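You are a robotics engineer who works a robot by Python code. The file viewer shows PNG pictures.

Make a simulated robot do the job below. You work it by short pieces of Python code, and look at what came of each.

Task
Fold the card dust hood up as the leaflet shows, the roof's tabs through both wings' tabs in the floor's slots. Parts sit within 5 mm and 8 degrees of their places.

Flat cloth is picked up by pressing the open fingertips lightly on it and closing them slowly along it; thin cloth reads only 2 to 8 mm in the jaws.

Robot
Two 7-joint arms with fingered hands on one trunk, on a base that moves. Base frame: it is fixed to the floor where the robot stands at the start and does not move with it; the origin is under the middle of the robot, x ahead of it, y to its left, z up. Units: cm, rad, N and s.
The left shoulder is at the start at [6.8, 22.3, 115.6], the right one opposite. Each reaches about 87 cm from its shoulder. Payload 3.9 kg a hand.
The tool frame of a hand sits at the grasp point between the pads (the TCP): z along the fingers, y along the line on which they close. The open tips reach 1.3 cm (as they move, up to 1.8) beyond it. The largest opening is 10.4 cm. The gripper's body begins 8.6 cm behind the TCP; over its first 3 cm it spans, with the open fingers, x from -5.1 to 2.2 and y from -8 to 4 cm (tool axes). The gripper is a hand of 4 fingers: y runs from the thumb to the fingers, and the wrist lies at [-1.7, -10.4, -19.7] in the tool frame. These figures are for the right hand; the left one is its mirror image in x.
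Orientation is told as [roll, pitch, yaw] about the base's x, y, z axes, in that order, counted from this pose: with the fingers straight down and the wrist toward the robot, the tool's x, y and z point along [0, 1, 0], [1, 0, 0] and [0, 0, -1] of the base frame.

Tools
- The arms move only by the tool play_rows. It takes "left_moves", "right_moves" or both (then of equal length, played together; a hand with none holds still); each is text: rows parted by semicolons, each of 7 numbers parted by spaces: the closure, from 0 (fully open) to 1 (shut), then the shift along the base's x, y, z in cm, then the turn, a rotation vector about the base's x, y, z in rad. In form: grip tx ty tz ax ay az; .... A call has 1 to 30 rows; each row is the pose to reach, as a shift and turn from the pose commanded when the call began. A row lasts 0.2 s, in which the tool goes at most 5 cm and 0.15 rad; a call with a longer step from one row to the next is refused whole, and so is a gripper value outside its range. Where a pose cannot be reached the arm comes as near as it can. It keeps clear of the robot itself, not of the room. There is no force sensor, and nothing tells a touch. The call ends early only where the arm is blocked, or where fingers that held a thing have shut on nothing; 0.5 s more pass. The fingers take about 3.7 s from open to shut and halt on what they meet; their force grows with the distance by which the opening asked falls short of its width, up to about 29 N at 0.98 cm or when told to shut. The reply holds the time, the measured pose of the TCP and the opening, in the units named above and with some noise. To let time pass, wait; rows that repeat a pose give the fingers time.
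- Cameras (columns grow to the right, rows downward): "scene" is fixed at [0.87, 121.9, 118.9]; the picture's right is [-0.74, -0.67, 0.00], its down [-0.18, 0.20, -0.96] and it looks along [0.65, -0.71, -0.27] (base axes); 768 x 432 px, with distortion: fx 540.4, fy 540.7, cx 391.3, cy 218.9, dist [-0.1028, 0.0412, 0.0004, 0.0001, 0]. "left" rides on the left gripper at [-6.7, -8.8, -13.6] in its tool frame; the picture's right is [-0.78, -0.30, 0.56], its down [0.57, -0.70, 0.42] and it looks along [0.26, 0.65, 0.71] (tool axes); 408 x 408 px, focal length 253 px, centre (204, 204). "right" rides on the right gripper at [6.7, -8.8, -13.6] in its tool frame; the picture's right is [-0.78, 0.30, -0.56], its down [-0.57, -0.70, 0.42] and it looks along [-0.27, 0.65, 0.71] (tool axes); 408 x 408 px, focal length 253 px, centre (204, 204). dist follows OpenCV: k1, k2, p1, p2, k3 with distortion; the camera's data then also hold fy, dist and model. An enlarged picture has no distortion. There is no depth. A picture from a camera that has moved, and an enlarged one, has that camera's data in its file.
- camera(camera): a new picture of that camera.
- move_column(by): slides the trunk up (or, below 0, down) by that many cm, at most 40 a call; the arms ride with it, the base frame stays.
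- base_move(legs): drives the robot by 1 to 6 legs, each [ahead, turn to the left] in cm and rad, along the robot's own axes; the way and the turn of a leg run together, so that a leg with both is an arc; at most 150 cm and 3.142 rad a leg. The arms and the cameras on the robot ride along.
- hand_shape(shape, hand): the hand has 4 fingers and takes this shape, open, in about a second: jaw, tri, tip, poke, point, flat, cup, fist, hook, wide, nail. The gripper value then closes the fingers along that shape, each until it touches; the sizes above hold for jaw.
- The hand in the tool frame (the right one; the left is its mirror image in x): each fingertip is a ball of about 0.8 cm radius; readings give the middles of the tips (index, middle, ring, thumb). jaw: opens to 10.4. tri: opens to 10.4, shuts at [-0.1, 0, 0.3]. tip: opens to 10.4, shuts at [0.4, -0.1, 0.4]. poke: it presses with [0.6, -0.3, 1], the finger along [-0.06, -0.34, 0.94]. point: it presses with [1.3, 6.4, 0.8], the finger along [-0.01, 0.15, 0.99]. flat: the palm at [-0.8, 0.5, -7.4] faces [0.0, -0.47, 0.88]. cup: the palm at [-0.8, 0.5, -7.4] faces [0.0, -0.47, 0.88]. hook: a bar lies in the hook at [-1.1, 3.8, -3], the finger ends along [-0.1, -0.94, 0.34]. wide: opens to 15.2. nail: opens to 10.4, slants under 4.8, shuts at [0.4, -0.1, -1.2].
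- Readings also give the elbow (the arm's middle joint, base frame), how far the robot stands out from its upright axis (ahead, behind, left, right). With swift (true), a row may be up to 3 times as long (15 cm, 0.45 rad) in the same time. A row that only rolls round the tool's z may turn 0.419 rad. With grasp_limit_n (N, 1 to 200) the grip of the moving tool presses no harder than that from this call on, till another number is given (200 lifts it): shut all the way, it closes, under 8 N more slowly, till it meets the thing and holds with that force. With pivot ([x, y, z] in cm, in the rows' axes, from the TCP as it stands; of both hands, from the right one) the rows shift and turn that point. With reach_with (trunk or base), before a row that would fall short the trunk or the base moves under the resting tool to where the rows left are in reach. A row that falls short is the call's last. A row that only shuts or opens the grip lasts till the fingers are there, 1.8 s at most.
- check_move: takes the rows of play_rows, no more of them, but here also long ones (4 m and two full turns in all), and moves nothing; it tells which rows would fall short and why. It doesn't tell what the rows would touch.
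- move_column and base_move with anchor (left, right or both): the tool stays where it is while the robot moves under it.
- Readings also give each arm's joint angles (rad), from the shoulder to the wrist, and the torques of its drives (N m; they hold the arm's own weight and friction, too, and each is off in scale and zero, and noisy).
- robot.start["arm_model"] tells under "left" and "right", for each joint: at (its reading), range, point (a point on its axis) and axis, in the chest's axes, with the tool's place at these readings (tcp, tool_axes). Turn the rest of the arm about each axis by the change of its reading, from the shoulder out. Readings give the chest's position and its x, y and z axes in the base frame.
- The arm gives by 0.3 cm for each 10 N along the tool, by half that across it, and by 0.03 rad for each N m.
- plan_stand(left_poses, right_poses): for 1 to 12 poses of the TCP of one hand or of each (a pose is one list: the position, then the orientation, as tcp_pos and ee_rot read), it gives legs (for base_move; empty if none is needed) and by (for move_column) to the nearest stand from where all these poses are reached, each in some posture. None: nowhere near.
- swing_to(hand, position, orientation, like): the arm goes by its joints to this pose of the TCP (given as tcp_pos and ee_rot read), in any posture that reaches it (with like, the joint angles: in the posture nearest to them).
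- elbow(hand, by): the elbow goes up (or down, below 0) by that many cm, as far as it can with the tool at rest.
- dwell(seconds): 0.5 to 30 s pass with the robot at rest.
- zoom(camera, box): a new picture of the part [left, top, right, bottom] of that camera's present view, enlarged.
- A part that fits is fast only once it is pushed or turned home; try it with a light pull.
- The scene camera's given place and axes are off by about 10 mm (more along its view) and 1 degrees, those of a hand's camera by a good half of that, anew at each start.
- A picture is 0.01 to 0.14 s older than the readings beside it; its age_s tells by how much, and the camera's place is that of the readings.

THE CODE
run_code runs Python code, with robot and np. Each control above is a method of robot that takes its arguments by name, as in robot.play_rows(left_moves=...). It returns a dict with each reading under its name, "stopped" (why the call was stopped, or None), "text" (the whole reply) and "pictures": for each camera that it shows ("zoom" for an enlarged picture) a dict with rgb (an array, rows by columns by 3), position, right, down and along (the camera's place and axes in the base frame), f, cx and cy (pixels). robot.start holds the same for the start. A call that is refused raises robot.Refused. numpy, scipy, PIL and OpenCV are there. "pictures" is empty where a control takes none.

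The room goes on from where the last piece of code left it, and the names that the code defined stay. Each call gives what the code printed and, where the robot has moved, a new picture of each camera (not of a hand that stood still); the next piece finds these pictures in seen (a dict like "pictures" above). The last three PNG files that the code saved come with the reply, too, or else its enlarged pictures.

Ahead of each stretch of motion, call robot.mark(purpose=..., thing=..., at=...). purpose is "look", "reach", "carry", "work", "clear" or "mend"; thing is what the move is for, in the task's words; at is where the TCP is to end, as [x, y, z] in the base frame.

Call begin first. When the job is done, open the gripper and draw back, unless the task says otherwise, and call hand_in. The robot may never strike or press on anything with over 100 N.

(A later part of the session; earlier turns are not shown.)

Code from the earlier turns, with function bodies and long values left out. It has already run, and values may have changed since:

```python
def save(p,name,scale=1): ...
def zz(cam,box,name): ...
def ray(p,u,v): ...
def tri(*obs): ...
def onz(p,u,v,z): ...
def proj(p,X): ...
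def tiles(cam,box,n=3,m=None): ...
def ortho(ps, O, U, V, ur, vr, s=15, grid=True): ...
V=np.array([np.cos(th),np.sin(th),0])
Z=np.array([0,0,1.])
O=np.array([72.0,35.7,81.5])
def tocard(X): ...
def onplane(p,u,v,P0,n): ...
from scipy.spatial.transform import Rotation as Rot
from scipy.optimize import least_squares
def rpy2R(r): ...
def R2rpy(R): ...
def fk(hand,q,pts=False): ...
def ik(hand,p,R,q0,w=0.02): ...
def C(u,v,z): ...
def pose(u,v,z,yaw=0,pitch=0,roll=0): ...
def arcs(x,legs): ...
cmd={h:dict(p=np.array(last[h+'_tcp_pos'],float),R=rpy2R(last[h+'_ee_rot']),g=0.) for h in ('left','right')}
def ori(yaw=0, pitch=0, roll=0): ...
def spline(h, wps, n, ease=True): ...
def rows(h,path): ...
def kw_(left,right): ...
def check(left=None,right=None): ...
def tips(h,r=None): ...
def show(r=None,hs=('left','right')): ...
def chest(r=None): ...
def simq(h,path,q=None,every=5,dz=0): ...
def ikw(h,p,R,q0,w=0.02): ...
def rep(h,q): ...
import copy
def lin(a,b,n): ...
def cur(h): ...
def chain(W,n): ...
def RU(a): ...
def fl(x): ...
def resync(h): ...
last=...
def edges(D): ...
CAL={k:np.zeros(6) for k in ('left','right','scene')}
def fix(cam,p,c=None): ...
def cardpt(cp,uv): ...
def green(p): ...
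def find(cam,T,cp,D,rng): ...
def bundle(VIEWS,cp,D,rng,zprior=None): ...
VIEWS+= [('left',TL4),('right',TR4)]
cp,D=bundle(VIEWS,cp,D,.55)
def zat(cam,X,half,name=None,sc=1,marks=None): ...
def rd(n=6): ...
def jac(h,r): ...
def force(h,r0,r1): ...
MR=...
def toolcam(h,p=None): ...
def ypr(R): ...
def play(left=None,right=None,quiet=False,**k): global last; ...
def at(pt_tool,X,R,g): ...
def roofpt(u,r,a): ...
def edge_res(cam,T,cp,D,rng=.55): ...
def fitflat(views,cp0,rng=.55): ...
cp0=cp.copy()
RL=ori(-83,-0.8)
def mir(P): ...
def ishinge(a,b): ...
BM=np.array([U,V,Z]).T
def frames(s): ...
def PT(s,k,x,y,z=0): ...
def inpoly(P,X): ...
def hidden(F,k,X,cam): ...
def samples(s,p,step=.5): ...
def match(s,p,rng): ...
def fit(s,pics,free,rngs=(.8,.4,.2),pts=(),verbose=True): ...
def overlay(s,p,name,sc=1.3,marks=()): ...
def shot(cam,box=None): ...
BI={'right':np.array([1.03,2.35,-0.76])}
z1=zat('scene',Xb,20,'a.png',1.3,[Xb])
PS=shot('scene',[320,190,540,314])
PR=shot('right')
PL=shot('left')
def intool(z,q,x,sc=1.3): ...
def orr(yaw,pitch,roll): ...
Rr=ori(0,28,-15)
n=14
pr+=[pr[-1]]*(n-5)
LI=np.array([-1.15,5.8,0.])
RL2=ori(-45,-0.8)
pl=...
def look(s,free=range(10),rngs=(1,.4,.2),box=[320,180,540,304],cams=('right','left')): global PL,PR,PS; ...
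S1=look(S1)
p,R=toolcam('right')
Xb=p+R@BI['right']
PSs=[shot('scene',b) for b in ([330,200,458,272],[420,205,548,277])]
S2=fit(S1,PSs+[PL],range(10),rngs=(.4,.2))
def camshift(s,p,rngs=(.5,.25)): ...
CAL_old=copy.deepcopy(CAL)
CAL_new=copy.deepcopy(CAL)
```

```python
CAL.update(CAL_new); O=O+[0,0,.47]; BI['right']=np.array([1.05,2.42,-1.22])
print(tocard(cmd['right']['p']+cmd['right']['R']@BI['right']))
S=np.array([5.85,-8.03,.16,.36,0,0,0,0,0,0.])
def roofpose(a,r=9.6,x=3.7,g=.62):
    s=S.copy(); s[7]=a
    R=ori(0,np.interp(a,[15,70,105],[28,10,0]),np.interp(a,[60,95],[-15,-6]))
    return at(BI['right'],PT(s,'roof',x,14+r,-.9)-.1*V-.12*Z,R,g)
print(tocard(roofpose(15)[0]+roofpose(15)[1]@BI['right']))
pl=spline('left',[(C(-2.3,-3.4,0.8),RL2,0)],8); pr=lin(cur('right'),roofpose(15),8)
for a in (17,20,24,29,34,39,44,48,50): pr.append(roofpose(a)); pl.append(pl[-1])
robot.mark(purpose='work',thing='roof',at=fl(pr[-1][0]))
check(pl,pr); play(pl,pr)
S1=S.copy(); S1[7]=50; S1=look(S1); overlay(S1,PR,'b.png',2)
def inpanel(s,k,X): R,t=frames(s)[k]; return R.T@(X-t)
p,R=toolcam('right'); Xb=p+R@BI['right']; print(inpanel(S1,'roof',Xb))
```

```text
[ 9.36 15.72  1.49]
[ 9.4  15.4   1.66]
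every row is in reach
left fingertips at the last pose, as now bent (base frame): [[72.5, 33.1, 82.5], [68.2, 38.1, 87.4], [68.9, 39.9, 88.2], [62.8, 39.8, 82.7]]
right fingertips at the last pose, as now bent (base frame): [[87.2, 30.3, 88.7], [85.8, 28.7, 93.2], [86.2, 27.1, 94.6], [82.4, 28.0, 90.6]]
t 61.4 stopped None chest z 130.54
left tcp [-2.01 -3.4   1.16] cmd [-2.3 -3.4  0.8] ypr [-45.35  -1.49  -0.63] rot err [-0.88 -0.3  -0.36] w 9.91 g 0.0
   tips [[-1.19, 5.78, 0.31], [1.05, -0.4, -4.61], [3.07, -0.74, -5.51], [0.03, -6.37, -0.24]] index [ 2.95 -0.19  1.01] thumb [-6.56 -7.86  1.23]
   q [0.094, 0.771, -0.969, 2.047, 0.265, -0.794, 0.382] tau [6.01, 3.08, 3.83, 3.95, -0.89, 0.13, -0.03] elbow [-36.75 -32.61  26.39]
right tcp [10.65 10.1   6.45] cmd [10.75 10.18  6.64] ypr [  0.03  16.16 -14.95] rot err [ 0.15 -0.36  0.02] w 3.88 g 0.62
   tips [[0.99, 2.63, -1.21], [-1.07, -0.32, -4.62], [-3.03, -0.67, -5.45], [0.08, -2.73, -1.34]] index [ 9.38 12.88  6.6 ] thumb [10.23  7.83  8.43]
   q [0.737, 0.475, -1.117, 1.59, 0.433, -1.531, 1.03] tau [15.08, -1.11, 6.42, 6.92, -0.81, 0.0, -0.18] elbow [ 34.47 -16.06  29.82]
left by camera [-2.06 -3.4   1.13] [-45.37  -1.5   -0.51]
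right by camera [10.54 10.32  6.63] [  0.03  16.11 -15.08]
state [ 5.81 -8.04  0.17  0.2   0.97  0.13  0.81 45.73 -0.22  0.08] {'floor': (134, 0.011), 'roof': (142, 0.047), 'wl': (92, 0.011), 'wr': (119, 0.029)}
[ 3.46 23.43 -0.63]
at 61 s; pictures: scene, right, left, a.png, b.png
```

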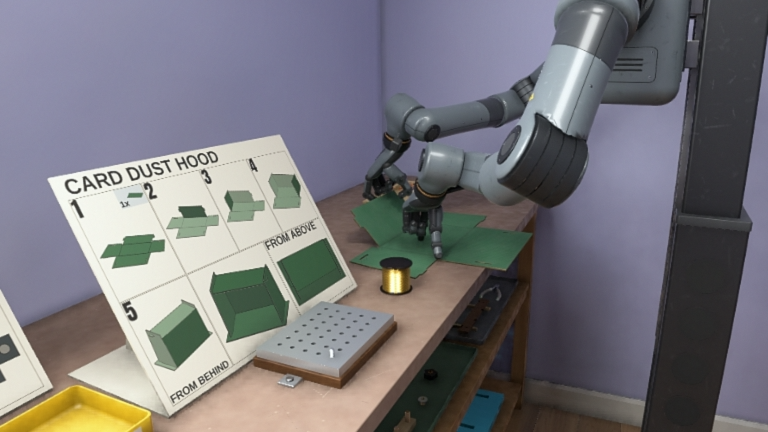

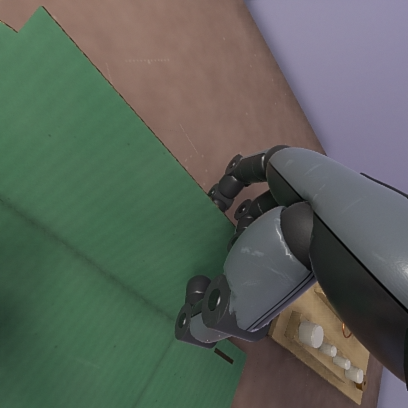

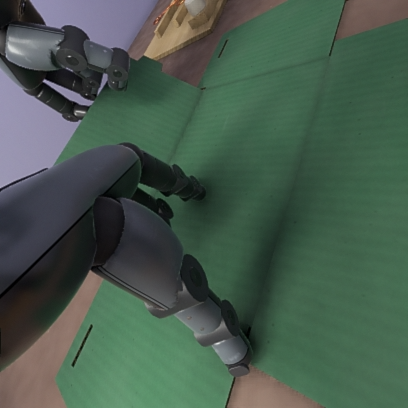

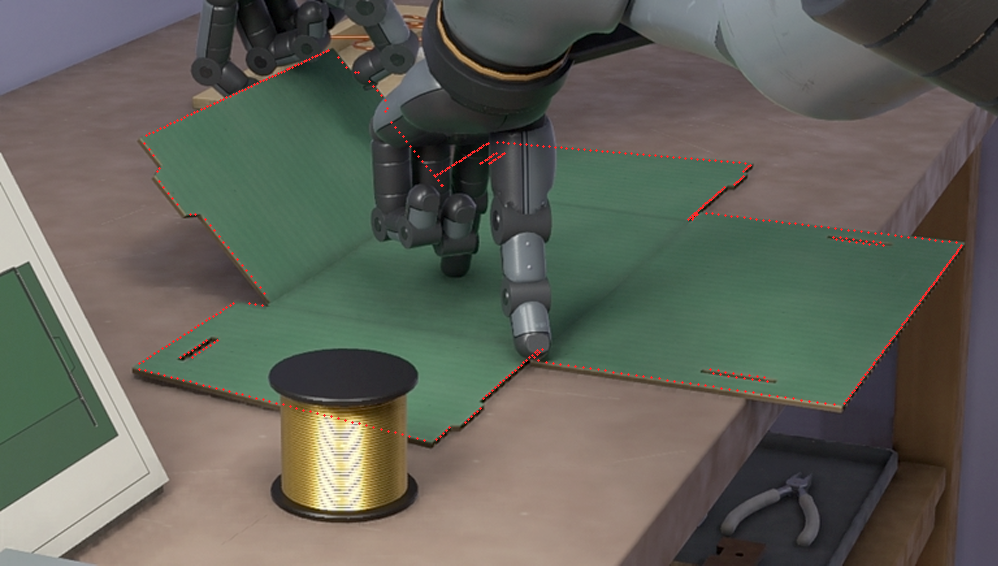

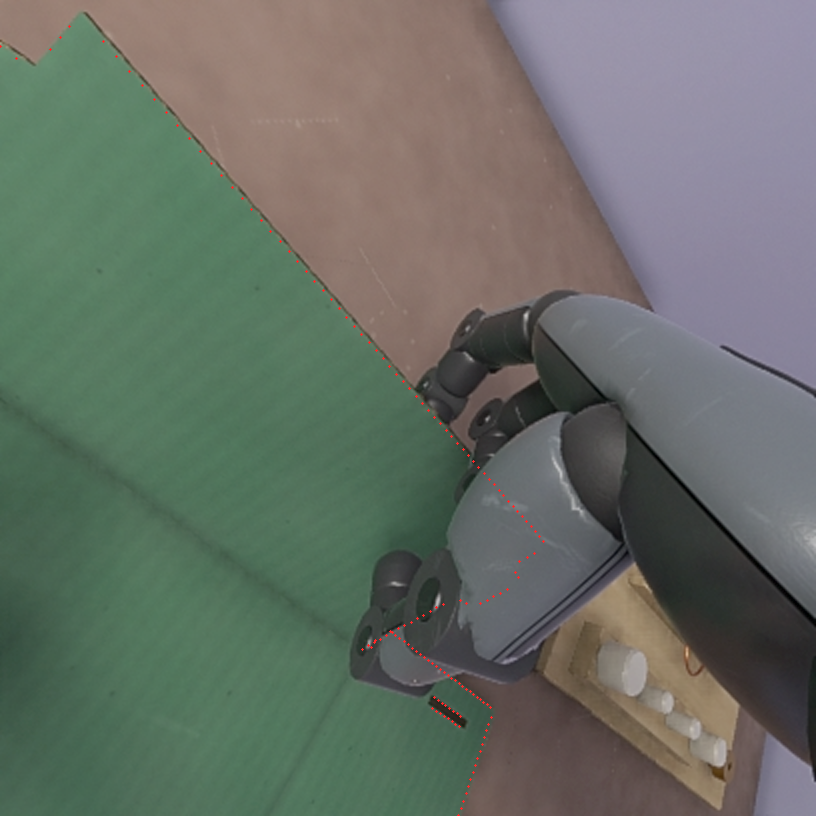

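```python
def body(h,p,R,tp=None):
    m=np.array([1 if h=='right' else -1,1,1]); tp=np.array(last[h+'_fingertips'] if tp is None else tp)
    B=[('wrist',(-1.7,-10.4,-19.7),5),('flange',(-1.7,-7.1,-15.3),4.5),('flange2',(-1.7,-5.8,-13.6),4.2),('cam',(6.7,-8.8,-13.6),1.8),('cam2',(7.1,-9.8,-14.7),2.2),('tb',(.5,-2,-8.8),1.8),('tb2',(.3,-3.8,-5.2),1.6)]
    B+=[('palm',(x,y,z),1.5) for x in (-3.5,-1.2,1) for y,z in ((-2,-11),(1,-9.6),(3.8,-8.3))]
    B+=[('pip',(1.2,6,-3.9),1.2),('pip',(-1.1,3.4,-2.9),1.2),('pip',(-3.4,3,-3.3),1.2)]
    out=[(n,p+R@(np.array(c)*m),r) for n,c,r in B]+[('tip',p+R@t,.85) for t in tp]
    return out
def gap(a,b):
    return min((round(float(np.linalg.norm(x-y)-r-s),1),n,m) for n,x,r in body('left',a[0],a[1]) for m,y,s in body('right',b[0],b[1]))
for a in (50,70,90,100,110,120): print(a,gap(cur('left'),roofpose(a)))
pr=[roofpose(a) for a in (52,56,61,67,73,79,84,88,90)]
robot.mark(purpose='work',thing='roof',at=fl(pr[-1][0]))
assert gap(cur('left'),pr[-1])[0]>0.5
check(None,pr); play(None,pr)
S1[7]=88; S1=look(S1); overlay(S1,PR,'b.png',2)
p,R=toolcam('right'); Xb=p+R@BI['right']; print(inpanel(S1,'roof',Xb))
```

```text
50 (8.5, 'palm', 'cam')
70 (6.9, 'flange', 'cam2')
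90 (6.3, 'flange', 'cam2')
100 (6.0, 'flange', 'cam2')
110 (5.7, 'flange', 'cam2')
120 (5.8, 'flange', 'cam2')
every row is in reach
right fingertips at the last pose, as now bent (base frame): [[81.4, 28.6, 91.6], [79.3, 26.2, 95.4], [79.5, 24.4, 96.5], [76.5, 26.2, 92.2]]
t 63.5 stopped None chest z 130.54
left tcp [-2.04 -3.4   1.23] cmd [-2.3 -3.4  0.8] ypr [-45.35  -1.03  -0.57] rot err [-0.61  0.07 -0.36] w 10.18 g 0.0
   tips [[-1.16, 5.75, 0.38], [1.05, -0.4, -4.61], [3.07, -0.74, -5.51], [-0.02, -5.99, 0.02]] index [ 2.87 -0.19  0.97] thumb [-6.28 -7.63  1.1 ]
   q [0.103, 0.77, -0.97, 2.047, 0.274, -0.805, 0.38] tau [6.61, 3.01, 3.47, 3.61, -0.76, 0.01, -0.01] elbow [-36.95 -32.27  26.25]
right tcp [10.53  4.33  8.76] cmd [10.65  4.3   8.75] ypr [ 0.09  4.18 -7.56] rot err [-0.24 -0.18  0.11] w 3.93 g 0.62
   tips [[1.04, 2.59, -1.12], [-1.07, -0.32, -4.62], [-3.03, -0.67, -5.45], [0.08, -2.73, -1.34]] index [9.35 6.98 9.54] thumb [10.28  1.7  10.27]
   q [0.525, 0.641, -1.133, 1.972, 0.15, -1.496, 1.234] tau [10.51, 0.97, 6.17, 7.74, -1.1, 0.11, -0.1] elbow [ 39.91 -21.76  28.27]
left by camera [-2.04 -3.33  1.21] [-45.42  -1.    -0.62]
right by camera [10.51  4.42  8.85] [ 0.18  4.12 -7.65]
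state [ 5.81 -8.1   0.15 -0.16  0.83  0.08  0.98 87.05  0.    0.16] {'floor': (135, 0.008), 'roof': (136, 0.01), 'wl': (92, 0.006), 'wr': (97, 0.029)}
[ 3.43 23.42 -0.67]
at 64 s; pictures: scene, right, a.png, b.png
```

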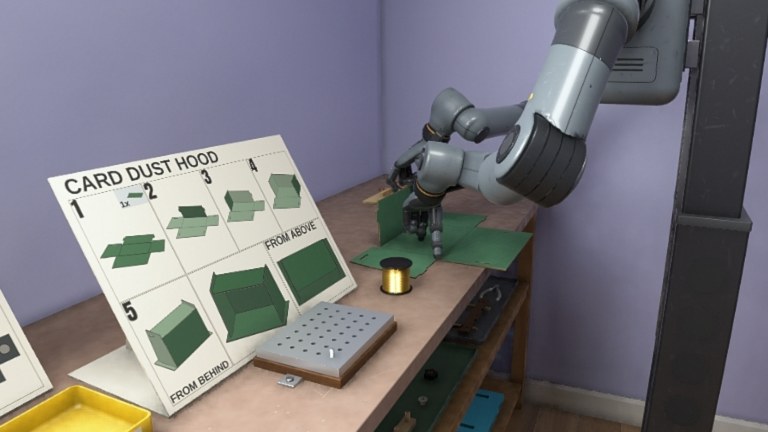

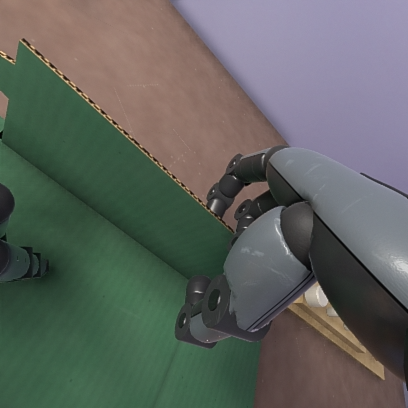

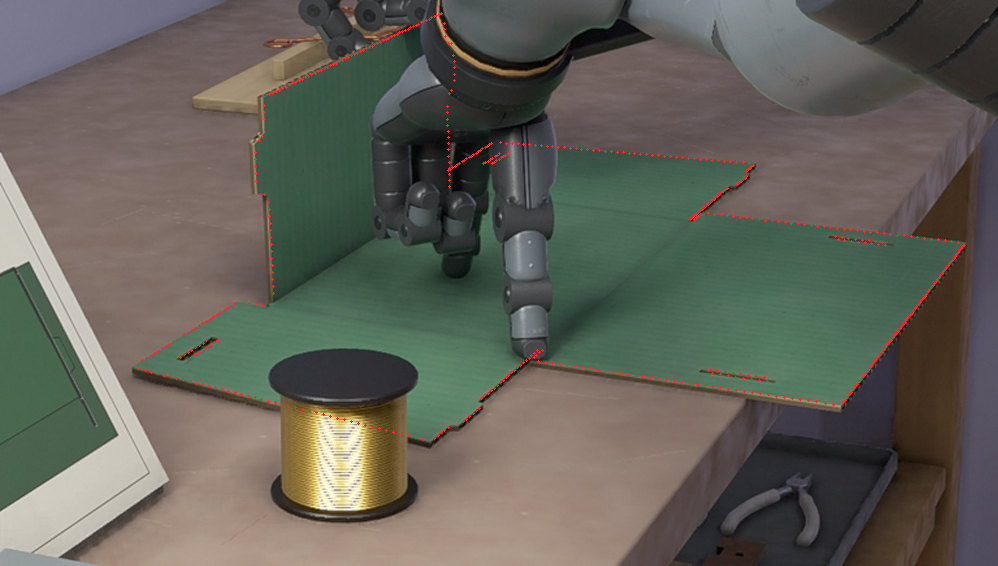

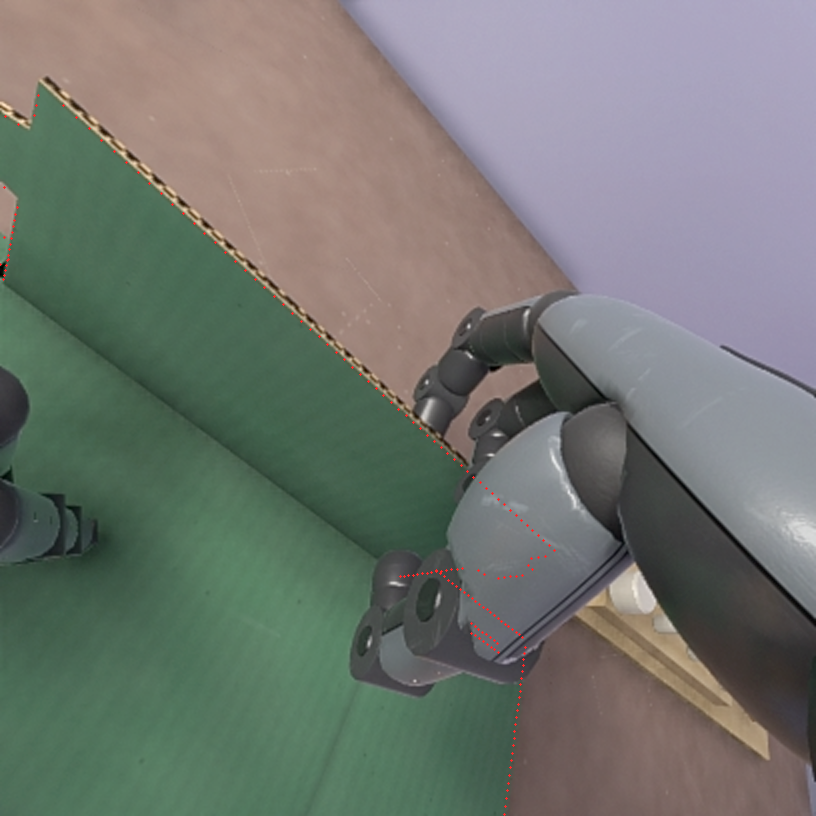

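```python
s=S1.copy(); s[7]=105
print(min((round(float(inpanel(s,'roof',x)[2]-r),1),n) for n,x,r in body('left',*toolcam('left'))))
pr=[roofpose(a) for a in (92,96,101,105,107,107,103,97,90)]
b=pr[-1]; e=(C(7,6.8,11.3),ori(0,0,0),.62)
pr+=[(b[0]+1.5*V+.2*Z,b[1],.62)]; pr+=lin(pr[-1],e,4)
robot.mark(purpose='work',thing='roof',at=fl(pr[-1][0]))
check(None,pr); play(None,pr)
S1[7]=88; S1=look(S1,rngs=(2,1,.4,.2)); overlay(S1,PR,'b.png',2)
```

```text
(-0.0, 'palm')
every row is in reach
right fingertips at the last pose, as now bent (base frame): [[82.8, 32.6, 94.5], [80.5, 29.8, 97.9], [80.6, 27.9, 98.7], [77.8, 30.2, 94.5]]
t 66.8 stopped None chest z 130.5
left tcp [-2.05 -3.28  1.3 ] cmd [-2.3 -3.4  0.8] ypr [-45.06  -0.92  -0.46] rot err [-0.46  0.12 -0.07] w 8.85 g 0.0
   tips [[-1.1, 5.08, 0.53], [1.05, -0.4, -4.61], [3.07, -0.74, -5.51], [-0.01, -5.69, 0.08]] index [ 2.33 -0.46  0.86] thumb [-6.07 -7.3   1.13]
   q [0.105, 0.768, -0.969, 2.049, 0.271, -0.81, 0.386] tau [4.23, 4.46, 2.73, 3.08, -0.52, -0.3, -0.12] elbow [-36.86 -32.01  26.48]
right tcp [ 7.    6.88 11.29] cmd [ 7.   6.8 11.3] ypr [-0.03 -0.4  -0.52] rot err [-0.38 -0.53 -0.03] w 3.93 g 0.62
   tips [[0.96, 2.53, -1.2], [-1.07, -0.32, -4.62], [-3.03, -0.67, -5.45], [0.08, -2.73, -1.34]] index [ 6.03  9.4  12.5 ] thumb [ 6.91  4.14 12.61]
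   q [0.557, 0.599, -1.105, 1.957, 0.129, -1.419, 1.292] tau [11.65, 0.16, 6.78, 6.67, -1.21, 0.24, -0.12] elbow [ 38.82 -20.96  28.37]
left by camera [-1.98 -3.3   1.41] [-45.25  -1.04  -0.42]
right by camera [ 6.89  6.92 11.53] [ 0.19 -0.39 -0.39]
state [ 5.8  -8.22  0.18 -0.95  0.11  0.1   0.45 49.04 -0.3   0.02] {'floor': (132, 0.008), 'roof': (170, 0.045), 'wl': (104, 0.03), 'wr': (121, 0.014)}
at 67 s; pictures: scene, right, left, a.png, b.png
```

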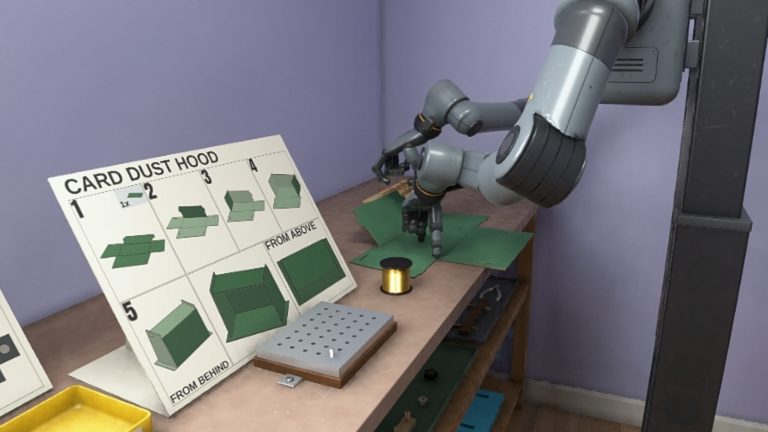

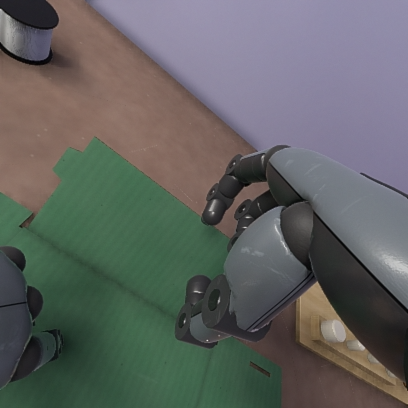

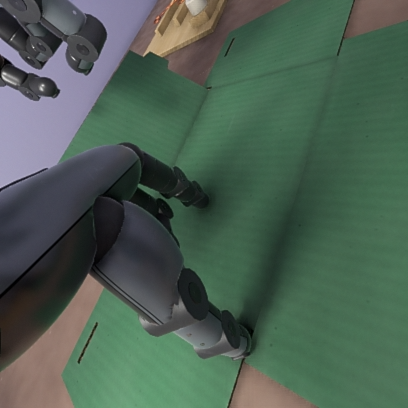

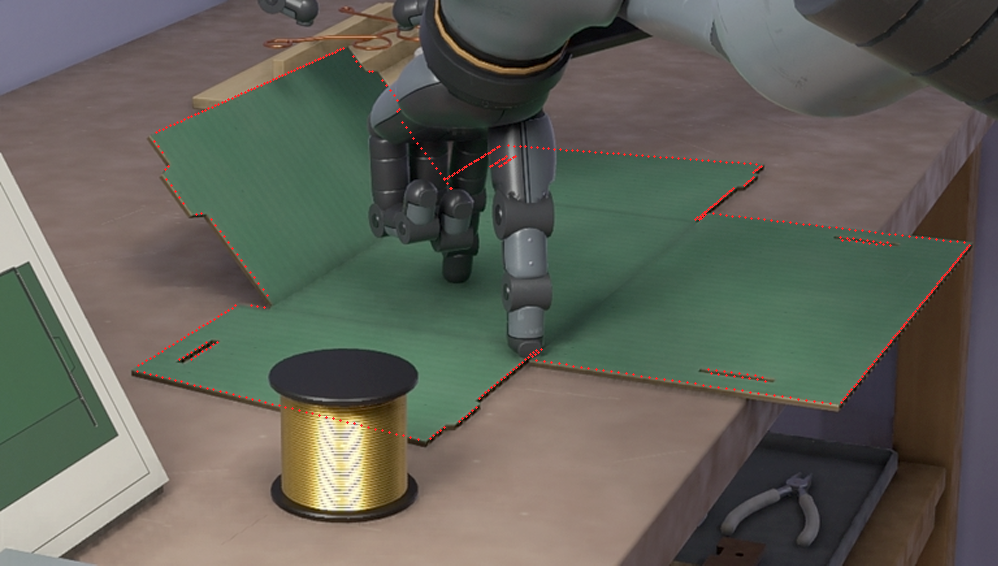

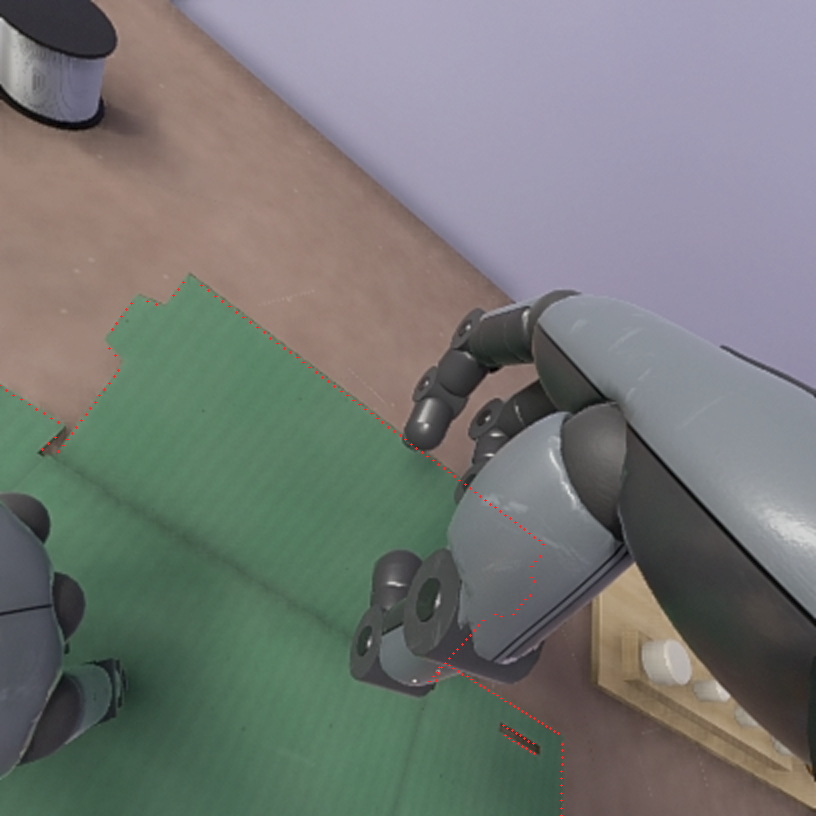

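```python
S=S1.copy(); S[[2,4,5,6,8,9]]=[.16,0,0,0,0,0]
def roofgrip(s,r=8.75,x=2.5,g=1.,dp=0):
    Rp,t=frames(s)['roof']
    R=Rp@np.array([[-1,0,0],[0,0,-1],[0,-1,0.]]).T@Rot.from_rotvec([0,np.radians(8),0]).as_matrix()
    R=Rot.from_rotvec(Rp[:,0]*np.radians(dp)).as_matrix()@R
    return (t+Rp@np.array([x,14+r,0]),R,g)
w=roofgrip(S,g=.65); print(ypr(w[1]),tocard(w[0]),np.linalg.det(w[1]),(w[1]@[0,0,-10])@BM)
robot.mark(purpose='reach',thing='roof',at=fl(w[0]))
last=robot.hand_shape(shape='jaw',hand='right'); cmd['right']['g']=0
S1=look(S1); S[7]=S1[7]+S1[4]
pr=spline('right',[roofgrip(S,12,g=.35,dp=12),roofgrip(S,g=.68)],13)
print(min(min(inpanel(S,'roof',p+R@np.array([x,6-5.2*g,.4]))[2]*-1 for x in (1.2,-3.5)) for p,R,g in pr[7:]))
check(None,pr); play(None,pr)
S1=look(S1); overlay(S1,PR,'b.png',2)
p,R=toolcam('right'); print([inpanel(S1,'roof',p+R@t) for t in np.array(last['right_fingertips'])])
```

```text
[-0.95 40.96  8.  ] [ 8.63 11.47  6.77] 1.0000000000000004 [1.5  6.47 7.48]
state [ 5.8  -8.23  0.19 -0.96  0.15  0.09  0.35 48.8  -0.36 -0.03] {'floor': (136, 0.008), 'roof': (161, 0.045), 'wl': (102, 0.032), 'wr': (126, 0.017)}
2.4639999999999884
every row is in reach
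right fingertips at the last pose, as now bent (base frame): [[89.3, 33.0, 84.8], [89.8, 30.8, 84.4], [90.4, 28.4, 84.5], [81.0, 29.5, 92.6]]
t 72.2 stopped None chest z 130.52
left tcp [-2.05 -3.27  1.33] cmd [-2.3 -3.4  0.8] ypr [-45.06  -0.92  -0.46] rot err [-0.46  0.12 -0.07] w 8.81 g 0.0
   tips [[-1.07, 5.01, 0.57], [1.05, -0.4, -4.61], [3.07, -0.74, -5.51], [-0.08, -5.7, 0.13]] index [ 2.26 -0.48  0.85] thumb [-6.02 -7.35  1.11]
   q [0.105, 0.768, -0.969, 2.049, 0.272, -0.81, 0.386] tau [4.84, 3.99, 2.31, 2.5, -0.5, -0.48, -0.19] elbow [-36.86 -32.01  26.48]
right tcp [ 8.66 11.46  6.82] cmd [ 8.63 11.48  6.76] ypr [-0.94 40.68  7.73] rot err [-0.1  -0.4   0.18] w 3.35 g 0.68
   tips [[0.86, 2.2, 0.39], [-1.0, 2.57, 0.38], [-3.17, 2.51, 0.01], [-0.03, -2.39, 0.2]] index [ 7.78 12.97  5.18] thumb [8.64 9.51 8.22]
   q [0.829, 0.372, -0.871, 1.23, 0.981, -1.51, 0.885] tau [17.28, 2.47, 6.07, 6.22, -0.72, 0.24, -0.1] elbow [ 31.23 -14.1   31.63]
left by camera [-1.98 -3.29  1.45] [-45.24  -1.01  -0.44]
right by camera [ 8.59 11.53  7.  ] [-0.96 40.74  7.66]
state [ 5.75 -8.27  0.19 -1.12  0.08  0.02  0.47 49.53 -0.13 -0.01] {'floor': (137, 0.011), 'roof': (162, 0.037), 'wl': (100, 0.028), 'wr': (123, 0.029)}
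[array([ 1.55, 22.69, -2.26]), array([ 3.4 , 22.45, -2.63]), array([ 5.6 , 22.53, -2.57]), array([ 2.47, 22.78,  2.33])]
at 73 s; pictures: scene, right, a.png, b.png
```

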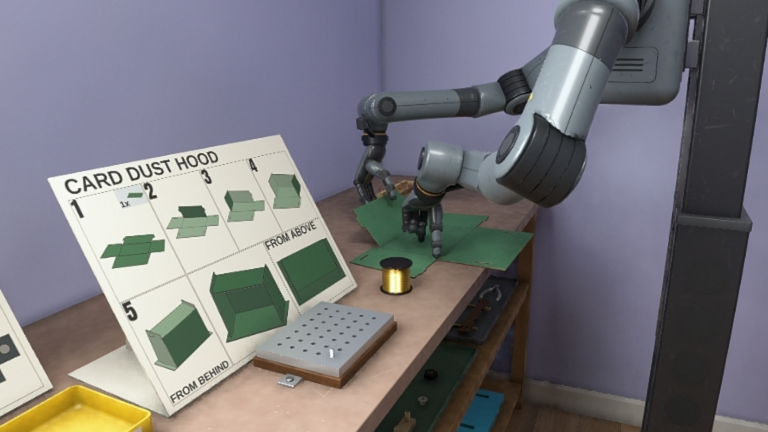

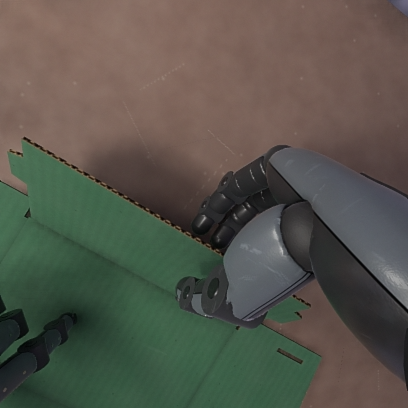

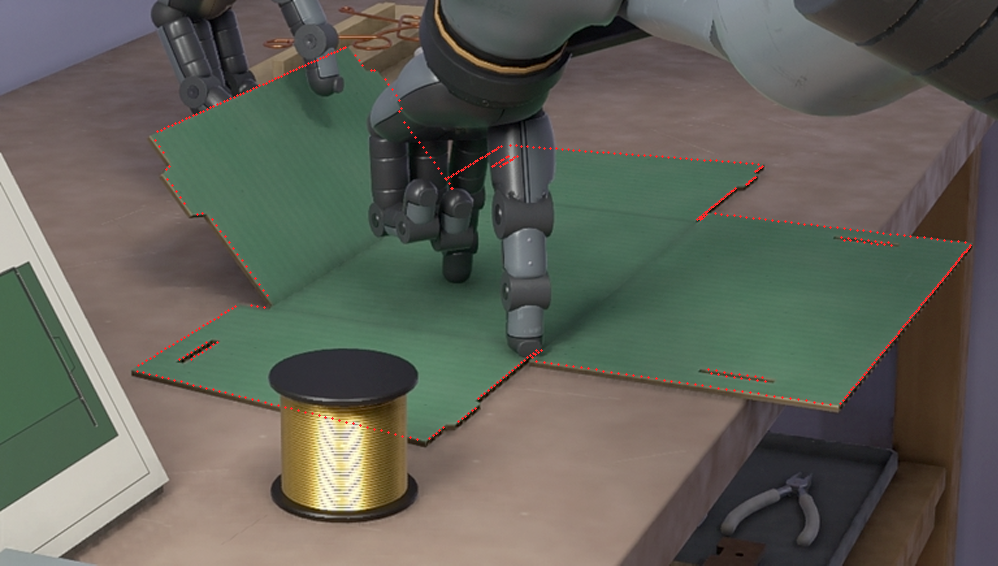

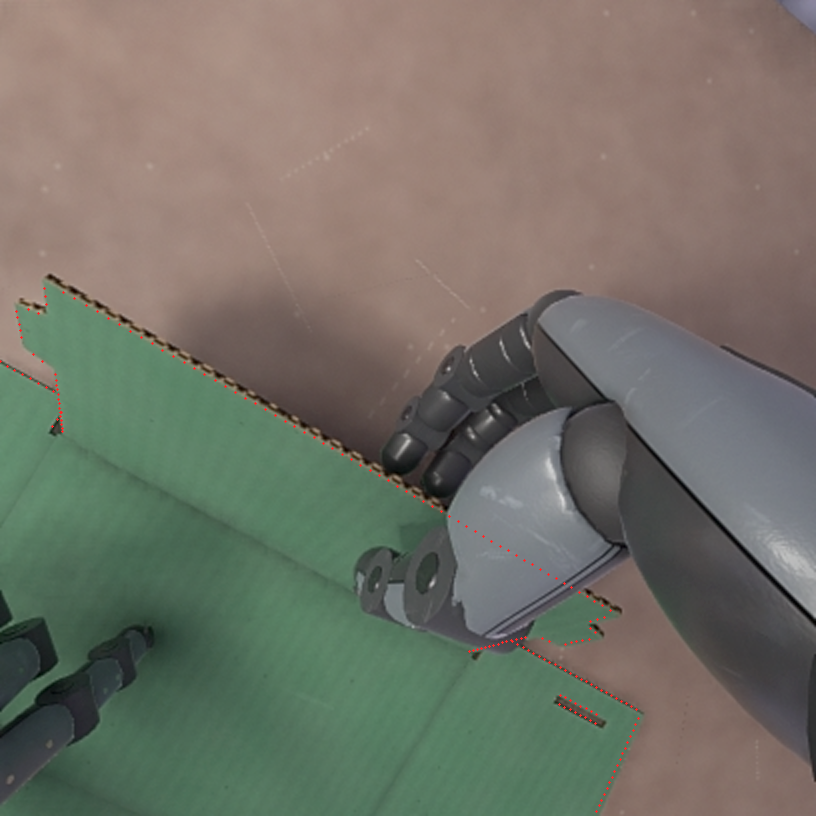

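```python
SETS=[(S1.copy(),PS,PR,PL)]
robot.mark(purpose='work',thing='roof',at=fl(roofgrip(np.r_[S[:7],90,0,0])[0]))
c=cur('right')
play(None,[(c[0],c[1],1.),(c[0],c[1],1.)],grasp_limit_n=15)
def with_(s,**k):
    s=s.copy()
    for n,v in k.items(): s[['u','v','z','yaw','tilt','roll','floor','roof','wl','wr'].index(n)]=v
    return s
def eases(n): s=np.arange(1,n+1)/n; return .4*s+.6*(3*s**2-2*s**3)
pr=[roofgrip(with_(S,roof=S[7]+(90-S[7])*s)) for s in eases(10)]
print(gap(cur('left'),pr[-1])); check(None,pr); play(None,pr)
S1[7]=90; S1=look(S1); overlay(S1,PR,'b.png',2); SETS.append((S1.copy(),PS,PR,PL))
p,R=toolcam('right'); print([inpanel(S1,'roof',p+R@t) for t in np.array(last['right_fingertips'])])
```

```text
t 75.8 stopped None chest z 130.52
left tcp [-2.05 -3.26  1.33] cmd [-2.3 -3.4  0.8] ypr [-45.18  -0.92  -0.46] rot err [-0.46  0.12 -0.18] w 8.78 g 0.0
   tips [[-1.07, 5.01, 0.57], [1.05, -0.4, -4.61], [3.07, -0.74, -5.51], [-0.08, -5.7, 0.13]] index [ 2.27 -0.48  0.85] thumb [-6.03 -7.33  1.11]
   q [0.105, 0.768, -0.969, 2.049, 0.272, -0.808, 0.384] tau [4.48, 4.31, 2.16, 3.17, -0.4, -0.31, -0.1] elbow [-36.86 -32.01  26.48]
right tcp [ 8.65 11.46  6.81] cmd [ 8.63 11.48  6.76] ypr [-0.66 40.74  7.79] rot err [-0.07 -0.34  0.43] w 0.14 g 1.0
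   tips [[0.67, 0.48, 0.34], [-1.09, 0.47, 0.41], [-3.01, 0.56, -0.06], [0.03, -0.87, 0.25]] index [ 7.95 11.67  6.31] thumb [ 8.58 10.64  7.19]
   q [0.829, 0.372, -0.873, 1.232, 0.979, -1.51, 0.883] tau [17.3, 2.98, 6.26, 5.98, -0.57, 0.14, -0.09] elbow [ 31.23 -14.1   31.63]
left by camera [-1.98 -3.29  1.44] [-45.34  -1.06  -0.44]
right by camera [ 8.57 11.53  6.98] [-0.84 40.66  7.71]
(6.4, 'pip', 'tip')
every row is in reach
right fingertips at the last pose, as now bent (base frame): [[80.2, 30.0, 90.7], [80.7, 28.3, 90.3], [81.3, 26.4, 90.5], [79.1, 28.9, 90.7]]
t 78.4 stopped None chest z 130.62
left tcp [-1.89 -3.28  1.32] cmd [-2.3 -3.4  0.8] ypr [-45.23  -1.03  -0.52] rot err [-0.56  0.05 -0.24] w 8.58 g 0.0
   tips [[-1.07, 5.01, 0.57], [1.05, -0.4, -4.61], [3.07, -0.74, -5.51], [-0.02, -5.61, 0.09]] index [ 2.43 -0.51  0.85] thumb [-5.85 -7.25  1.13]
   q [0.103, 0.768, -0.969, 2.047, 0.272, -0.805, 0.382] tau [5.16, 5.22, 2.27, 2.7, -0.37, -0.47, -0.11] elbow [-36.85 -32.17  26.4 ]
right tcp [8.53 5.69 8.79] cmd [8.54 5.74 8.91] ypr [-0.94 -0.4   7.96] rot err [ 0.07 -0.4   0.01] w 0.15 g 1.0
   tips [[0.67, 0.48, 0.34], [-1.09, 0.47, 0.41], [-3.01, 0.56, -0.06], [0.03, -0.87, 0.25]] index [7.83 6.19 8.55] thumb [8.45 4.83 8.54]
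   q [0.401, 0.667, -1.037, 1.988, 0.093, -1.223, 1.321] tau [10.71, 0.65, 6.4, 9.08, -1.15, 0.8, -0.01] elbow [ 41.28 -25.26  27.26]
left by camera [-2.01 -3.34  1.43] [-45.24  -1.16  -0.57]
right by camera [8.52 5.72 8.99] [-0.86 -0.39  7.99]
state [ 5.71 -8.38  0.2  -1.51 -0.03  0.07  0.21 90.97 -0.13  0.  ] {'floor': (136, 0.007), 'roof': (138, 0.032), 'wl': (100, 0.015), 'wr': (118, 0.021)}
[array([ 1.71, 22.55, -0.8 ]), array([ 3.44, 22.23, -0.81]), array([ 5.41, 22.43, -0.93]), array([ 2.37, 22.56,  0.54])]
at 80 s; pictures: scene, right, a.png, b.png
```

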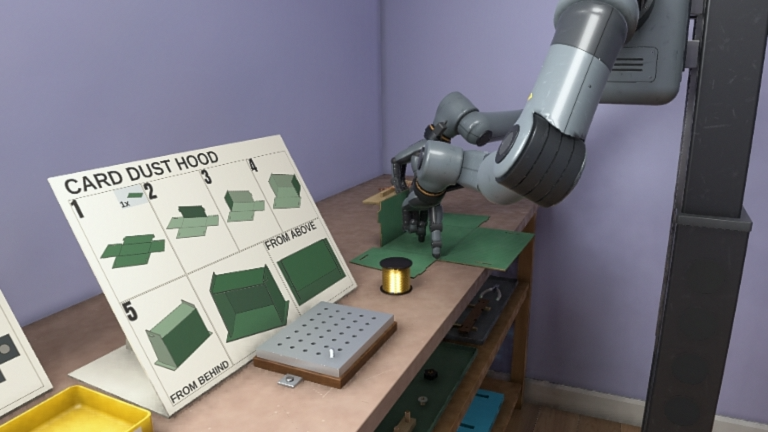

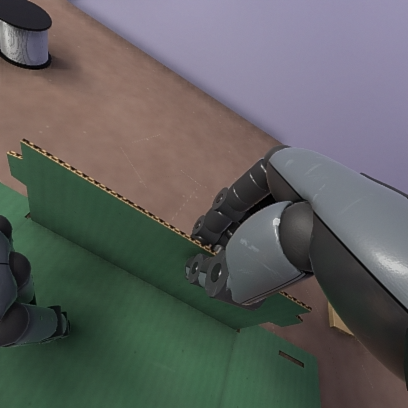

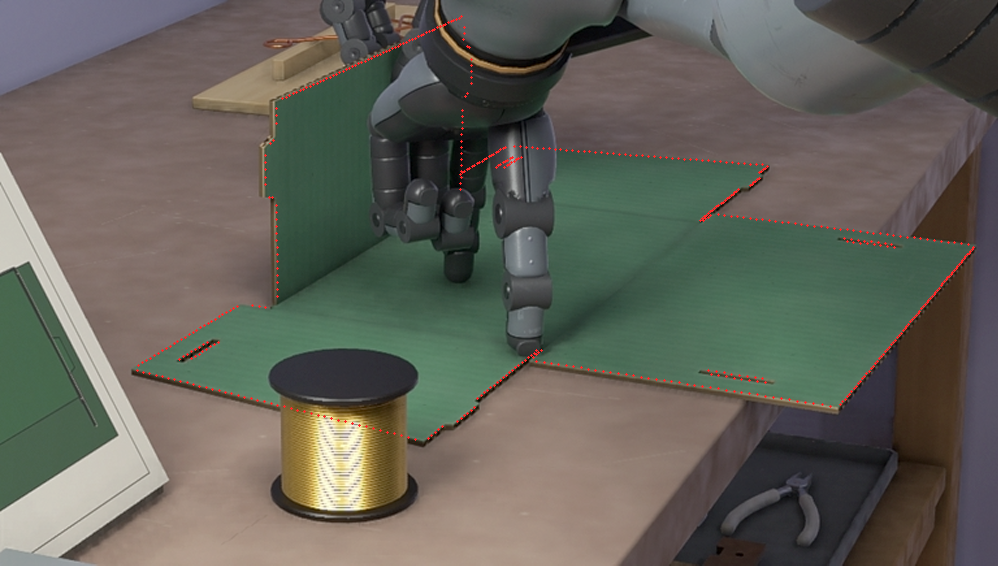

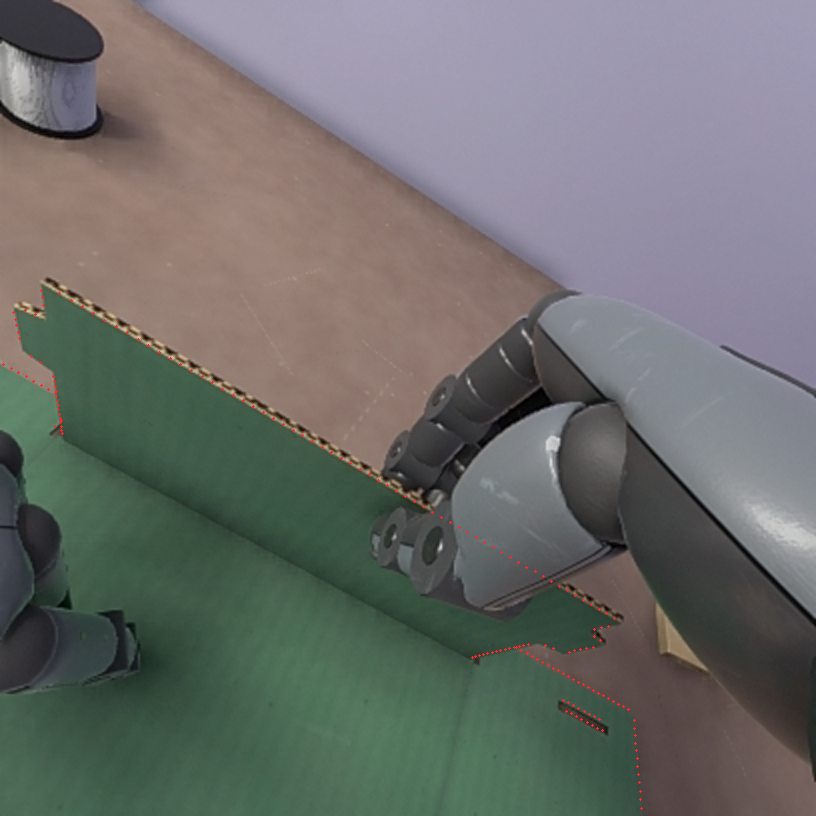

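```python
S=with_(S1,z=.16,tilt=0,roll=0,floor=0,wl=0,wr=0)
def rel(s,k,w): R,t=frames(s)[k]; return (R.T@(w[0]-t),R.T@w[1],w[2])
def ab(s,k,w): R,t=frames(s)[k]; return (t+R@w[0],R@w[1],w[2])
GR=rel(S,'roof',cur('right'))
def tilted(s,a,d=9.4): a_=np.radians(a); return with_(s,tilt=a,v=s[1]-d*(1-np.cos(a_))-.15*np.sin(a_),z=s[2]+d*np.sin(a_))
n=16
pl=spline('left',[(C(-3,-4,4),ori(-47,-2),0),(C(-10,-4,10.5),ori(-65,-28),0)],n)
pr=[cur('right')]*4+[ab(tilted(with_(S,u=S[0]+6.3*s,yaw=S[3]*(1-s)+1.3*s),14*s),'roof',GR) for s in eases(n-4)]
for i in range(0,n,3):
    s=eases(n-4)[max(i-4,0)]*(i>=4); st=tilted(with_(S,u=S[0]+6.3*s),14*s)
    print(i,gap(pl[i],pr[i]),min(round(inpanel(st,'back',x)[2]-r-.15,1) for _,x,r in body('left',pl[i][0],pl[i][1])))
robot.mark(purpose='carry',thing='card dust hood',at=fl(pr[-1][0]))
check(pl,pr); play(pl,pr)
ST=tilted(with_(S,u=S[0]+6.3,yaw=1.3),14); print(ST)
S1=look(ST,rngs=(2,1,.4,.2),box=[320,160,570,300]); overlay(S1,PR,'b.png',2)
```

```text
0 (6.3, 'pip', 'tip') -0.2
3 (6.6, 'pip', 'tip') 2.6
6 (7.6, 'palm', 'cam') 3.9
9 (10.2, 'palm', 'cam') 4.6
12 (13.7, 'pip', 'cam') 4.4
15 (16.5, 'pip', 'cam') 3.7
every row is in reach
left fingertips at the last pose, as now bent (base frame): [[67.5, 39.9, 94.4], [64.5, 46.7, 96.4], [65.5, 48.4, 97.0], [62.1, 47.7, 89.7]]
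right fingertips at the last pose, as now bent (base frame): [[79.2, 23.8, 96.2], [79.8, 22.2, 95.9], [80.4, 20.3, 96.1], [78.1, 22.8, 95.9]]
t 83.6 stopped None chest z 130.66
left tcp [-9.95 -4.11 10.48] cmd [-10.   -4.   10.5] ypr [-64.66 -27.85  -0.46] rot err [-0.15  0.41  0.13] w 9.49 g 0.0
   tips [[-1.12, 5.78, 0.32], [1.05, -0.4, -4.61], [3.07, -0.74, -5.51], [0.03, -5.94, 0.13]] index [-4.72 -2.88 12.9 ] thumb [-14.66  -6.31   7.59]
   q [0.499, 1.501, -1.422, 2.215, 0.761, 0.246, 0.089] tau [9.18, 8.02, 5.92, 3.47, -0.74, 0.97, 0.06] elbow [-46.65 -29.18  45.44]
right tcp [14.06  3.04 14.41] cmd [14.2   3.   14.36] ypr [  1.98 -14.44   7.73] rot err [ 0.02 -0.46  0.07] w 0.12 g 1.0
   tips [[0.68, 0.81, 0.43], [-1.15, 0.59, 0.3], [-3.02, 0.25, -0.1], [0.14, -0.81, 0.24]] index [13.3   3.88 14.29] thumb [13.91  2.3  14.  ]
   q [0.195, 0.932, -0.969, 2.258, -0.185, -1.07, 1.382] tau [7.27, 4.14, 6.08, 7.53, -1.43, 0.48, -0.13] elbow [ 47.4  -31.46  30.25]
left by camera [-9.97 -4.18 10.49] [-64.77 -27.93  -0.49]
right by camera [14.13  3.09 14.38] [  2.07 -14.4    7.78]
[12.01 -8.7   2.43  1.3  14.    0.    0.   90.97  0.    0.  ]
state [  9.34 -11.24   1.94  -7.1   15.88   2.49   0.49  66.74   0.29   0.1 ] {'floor': (134, 0.012), 'roof': (134, 0.035), 'wl': (126, 0.018), 'wr': (144, 0.034)}
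at 84 s; pictures: scene, right, left, a.png, b.png
```

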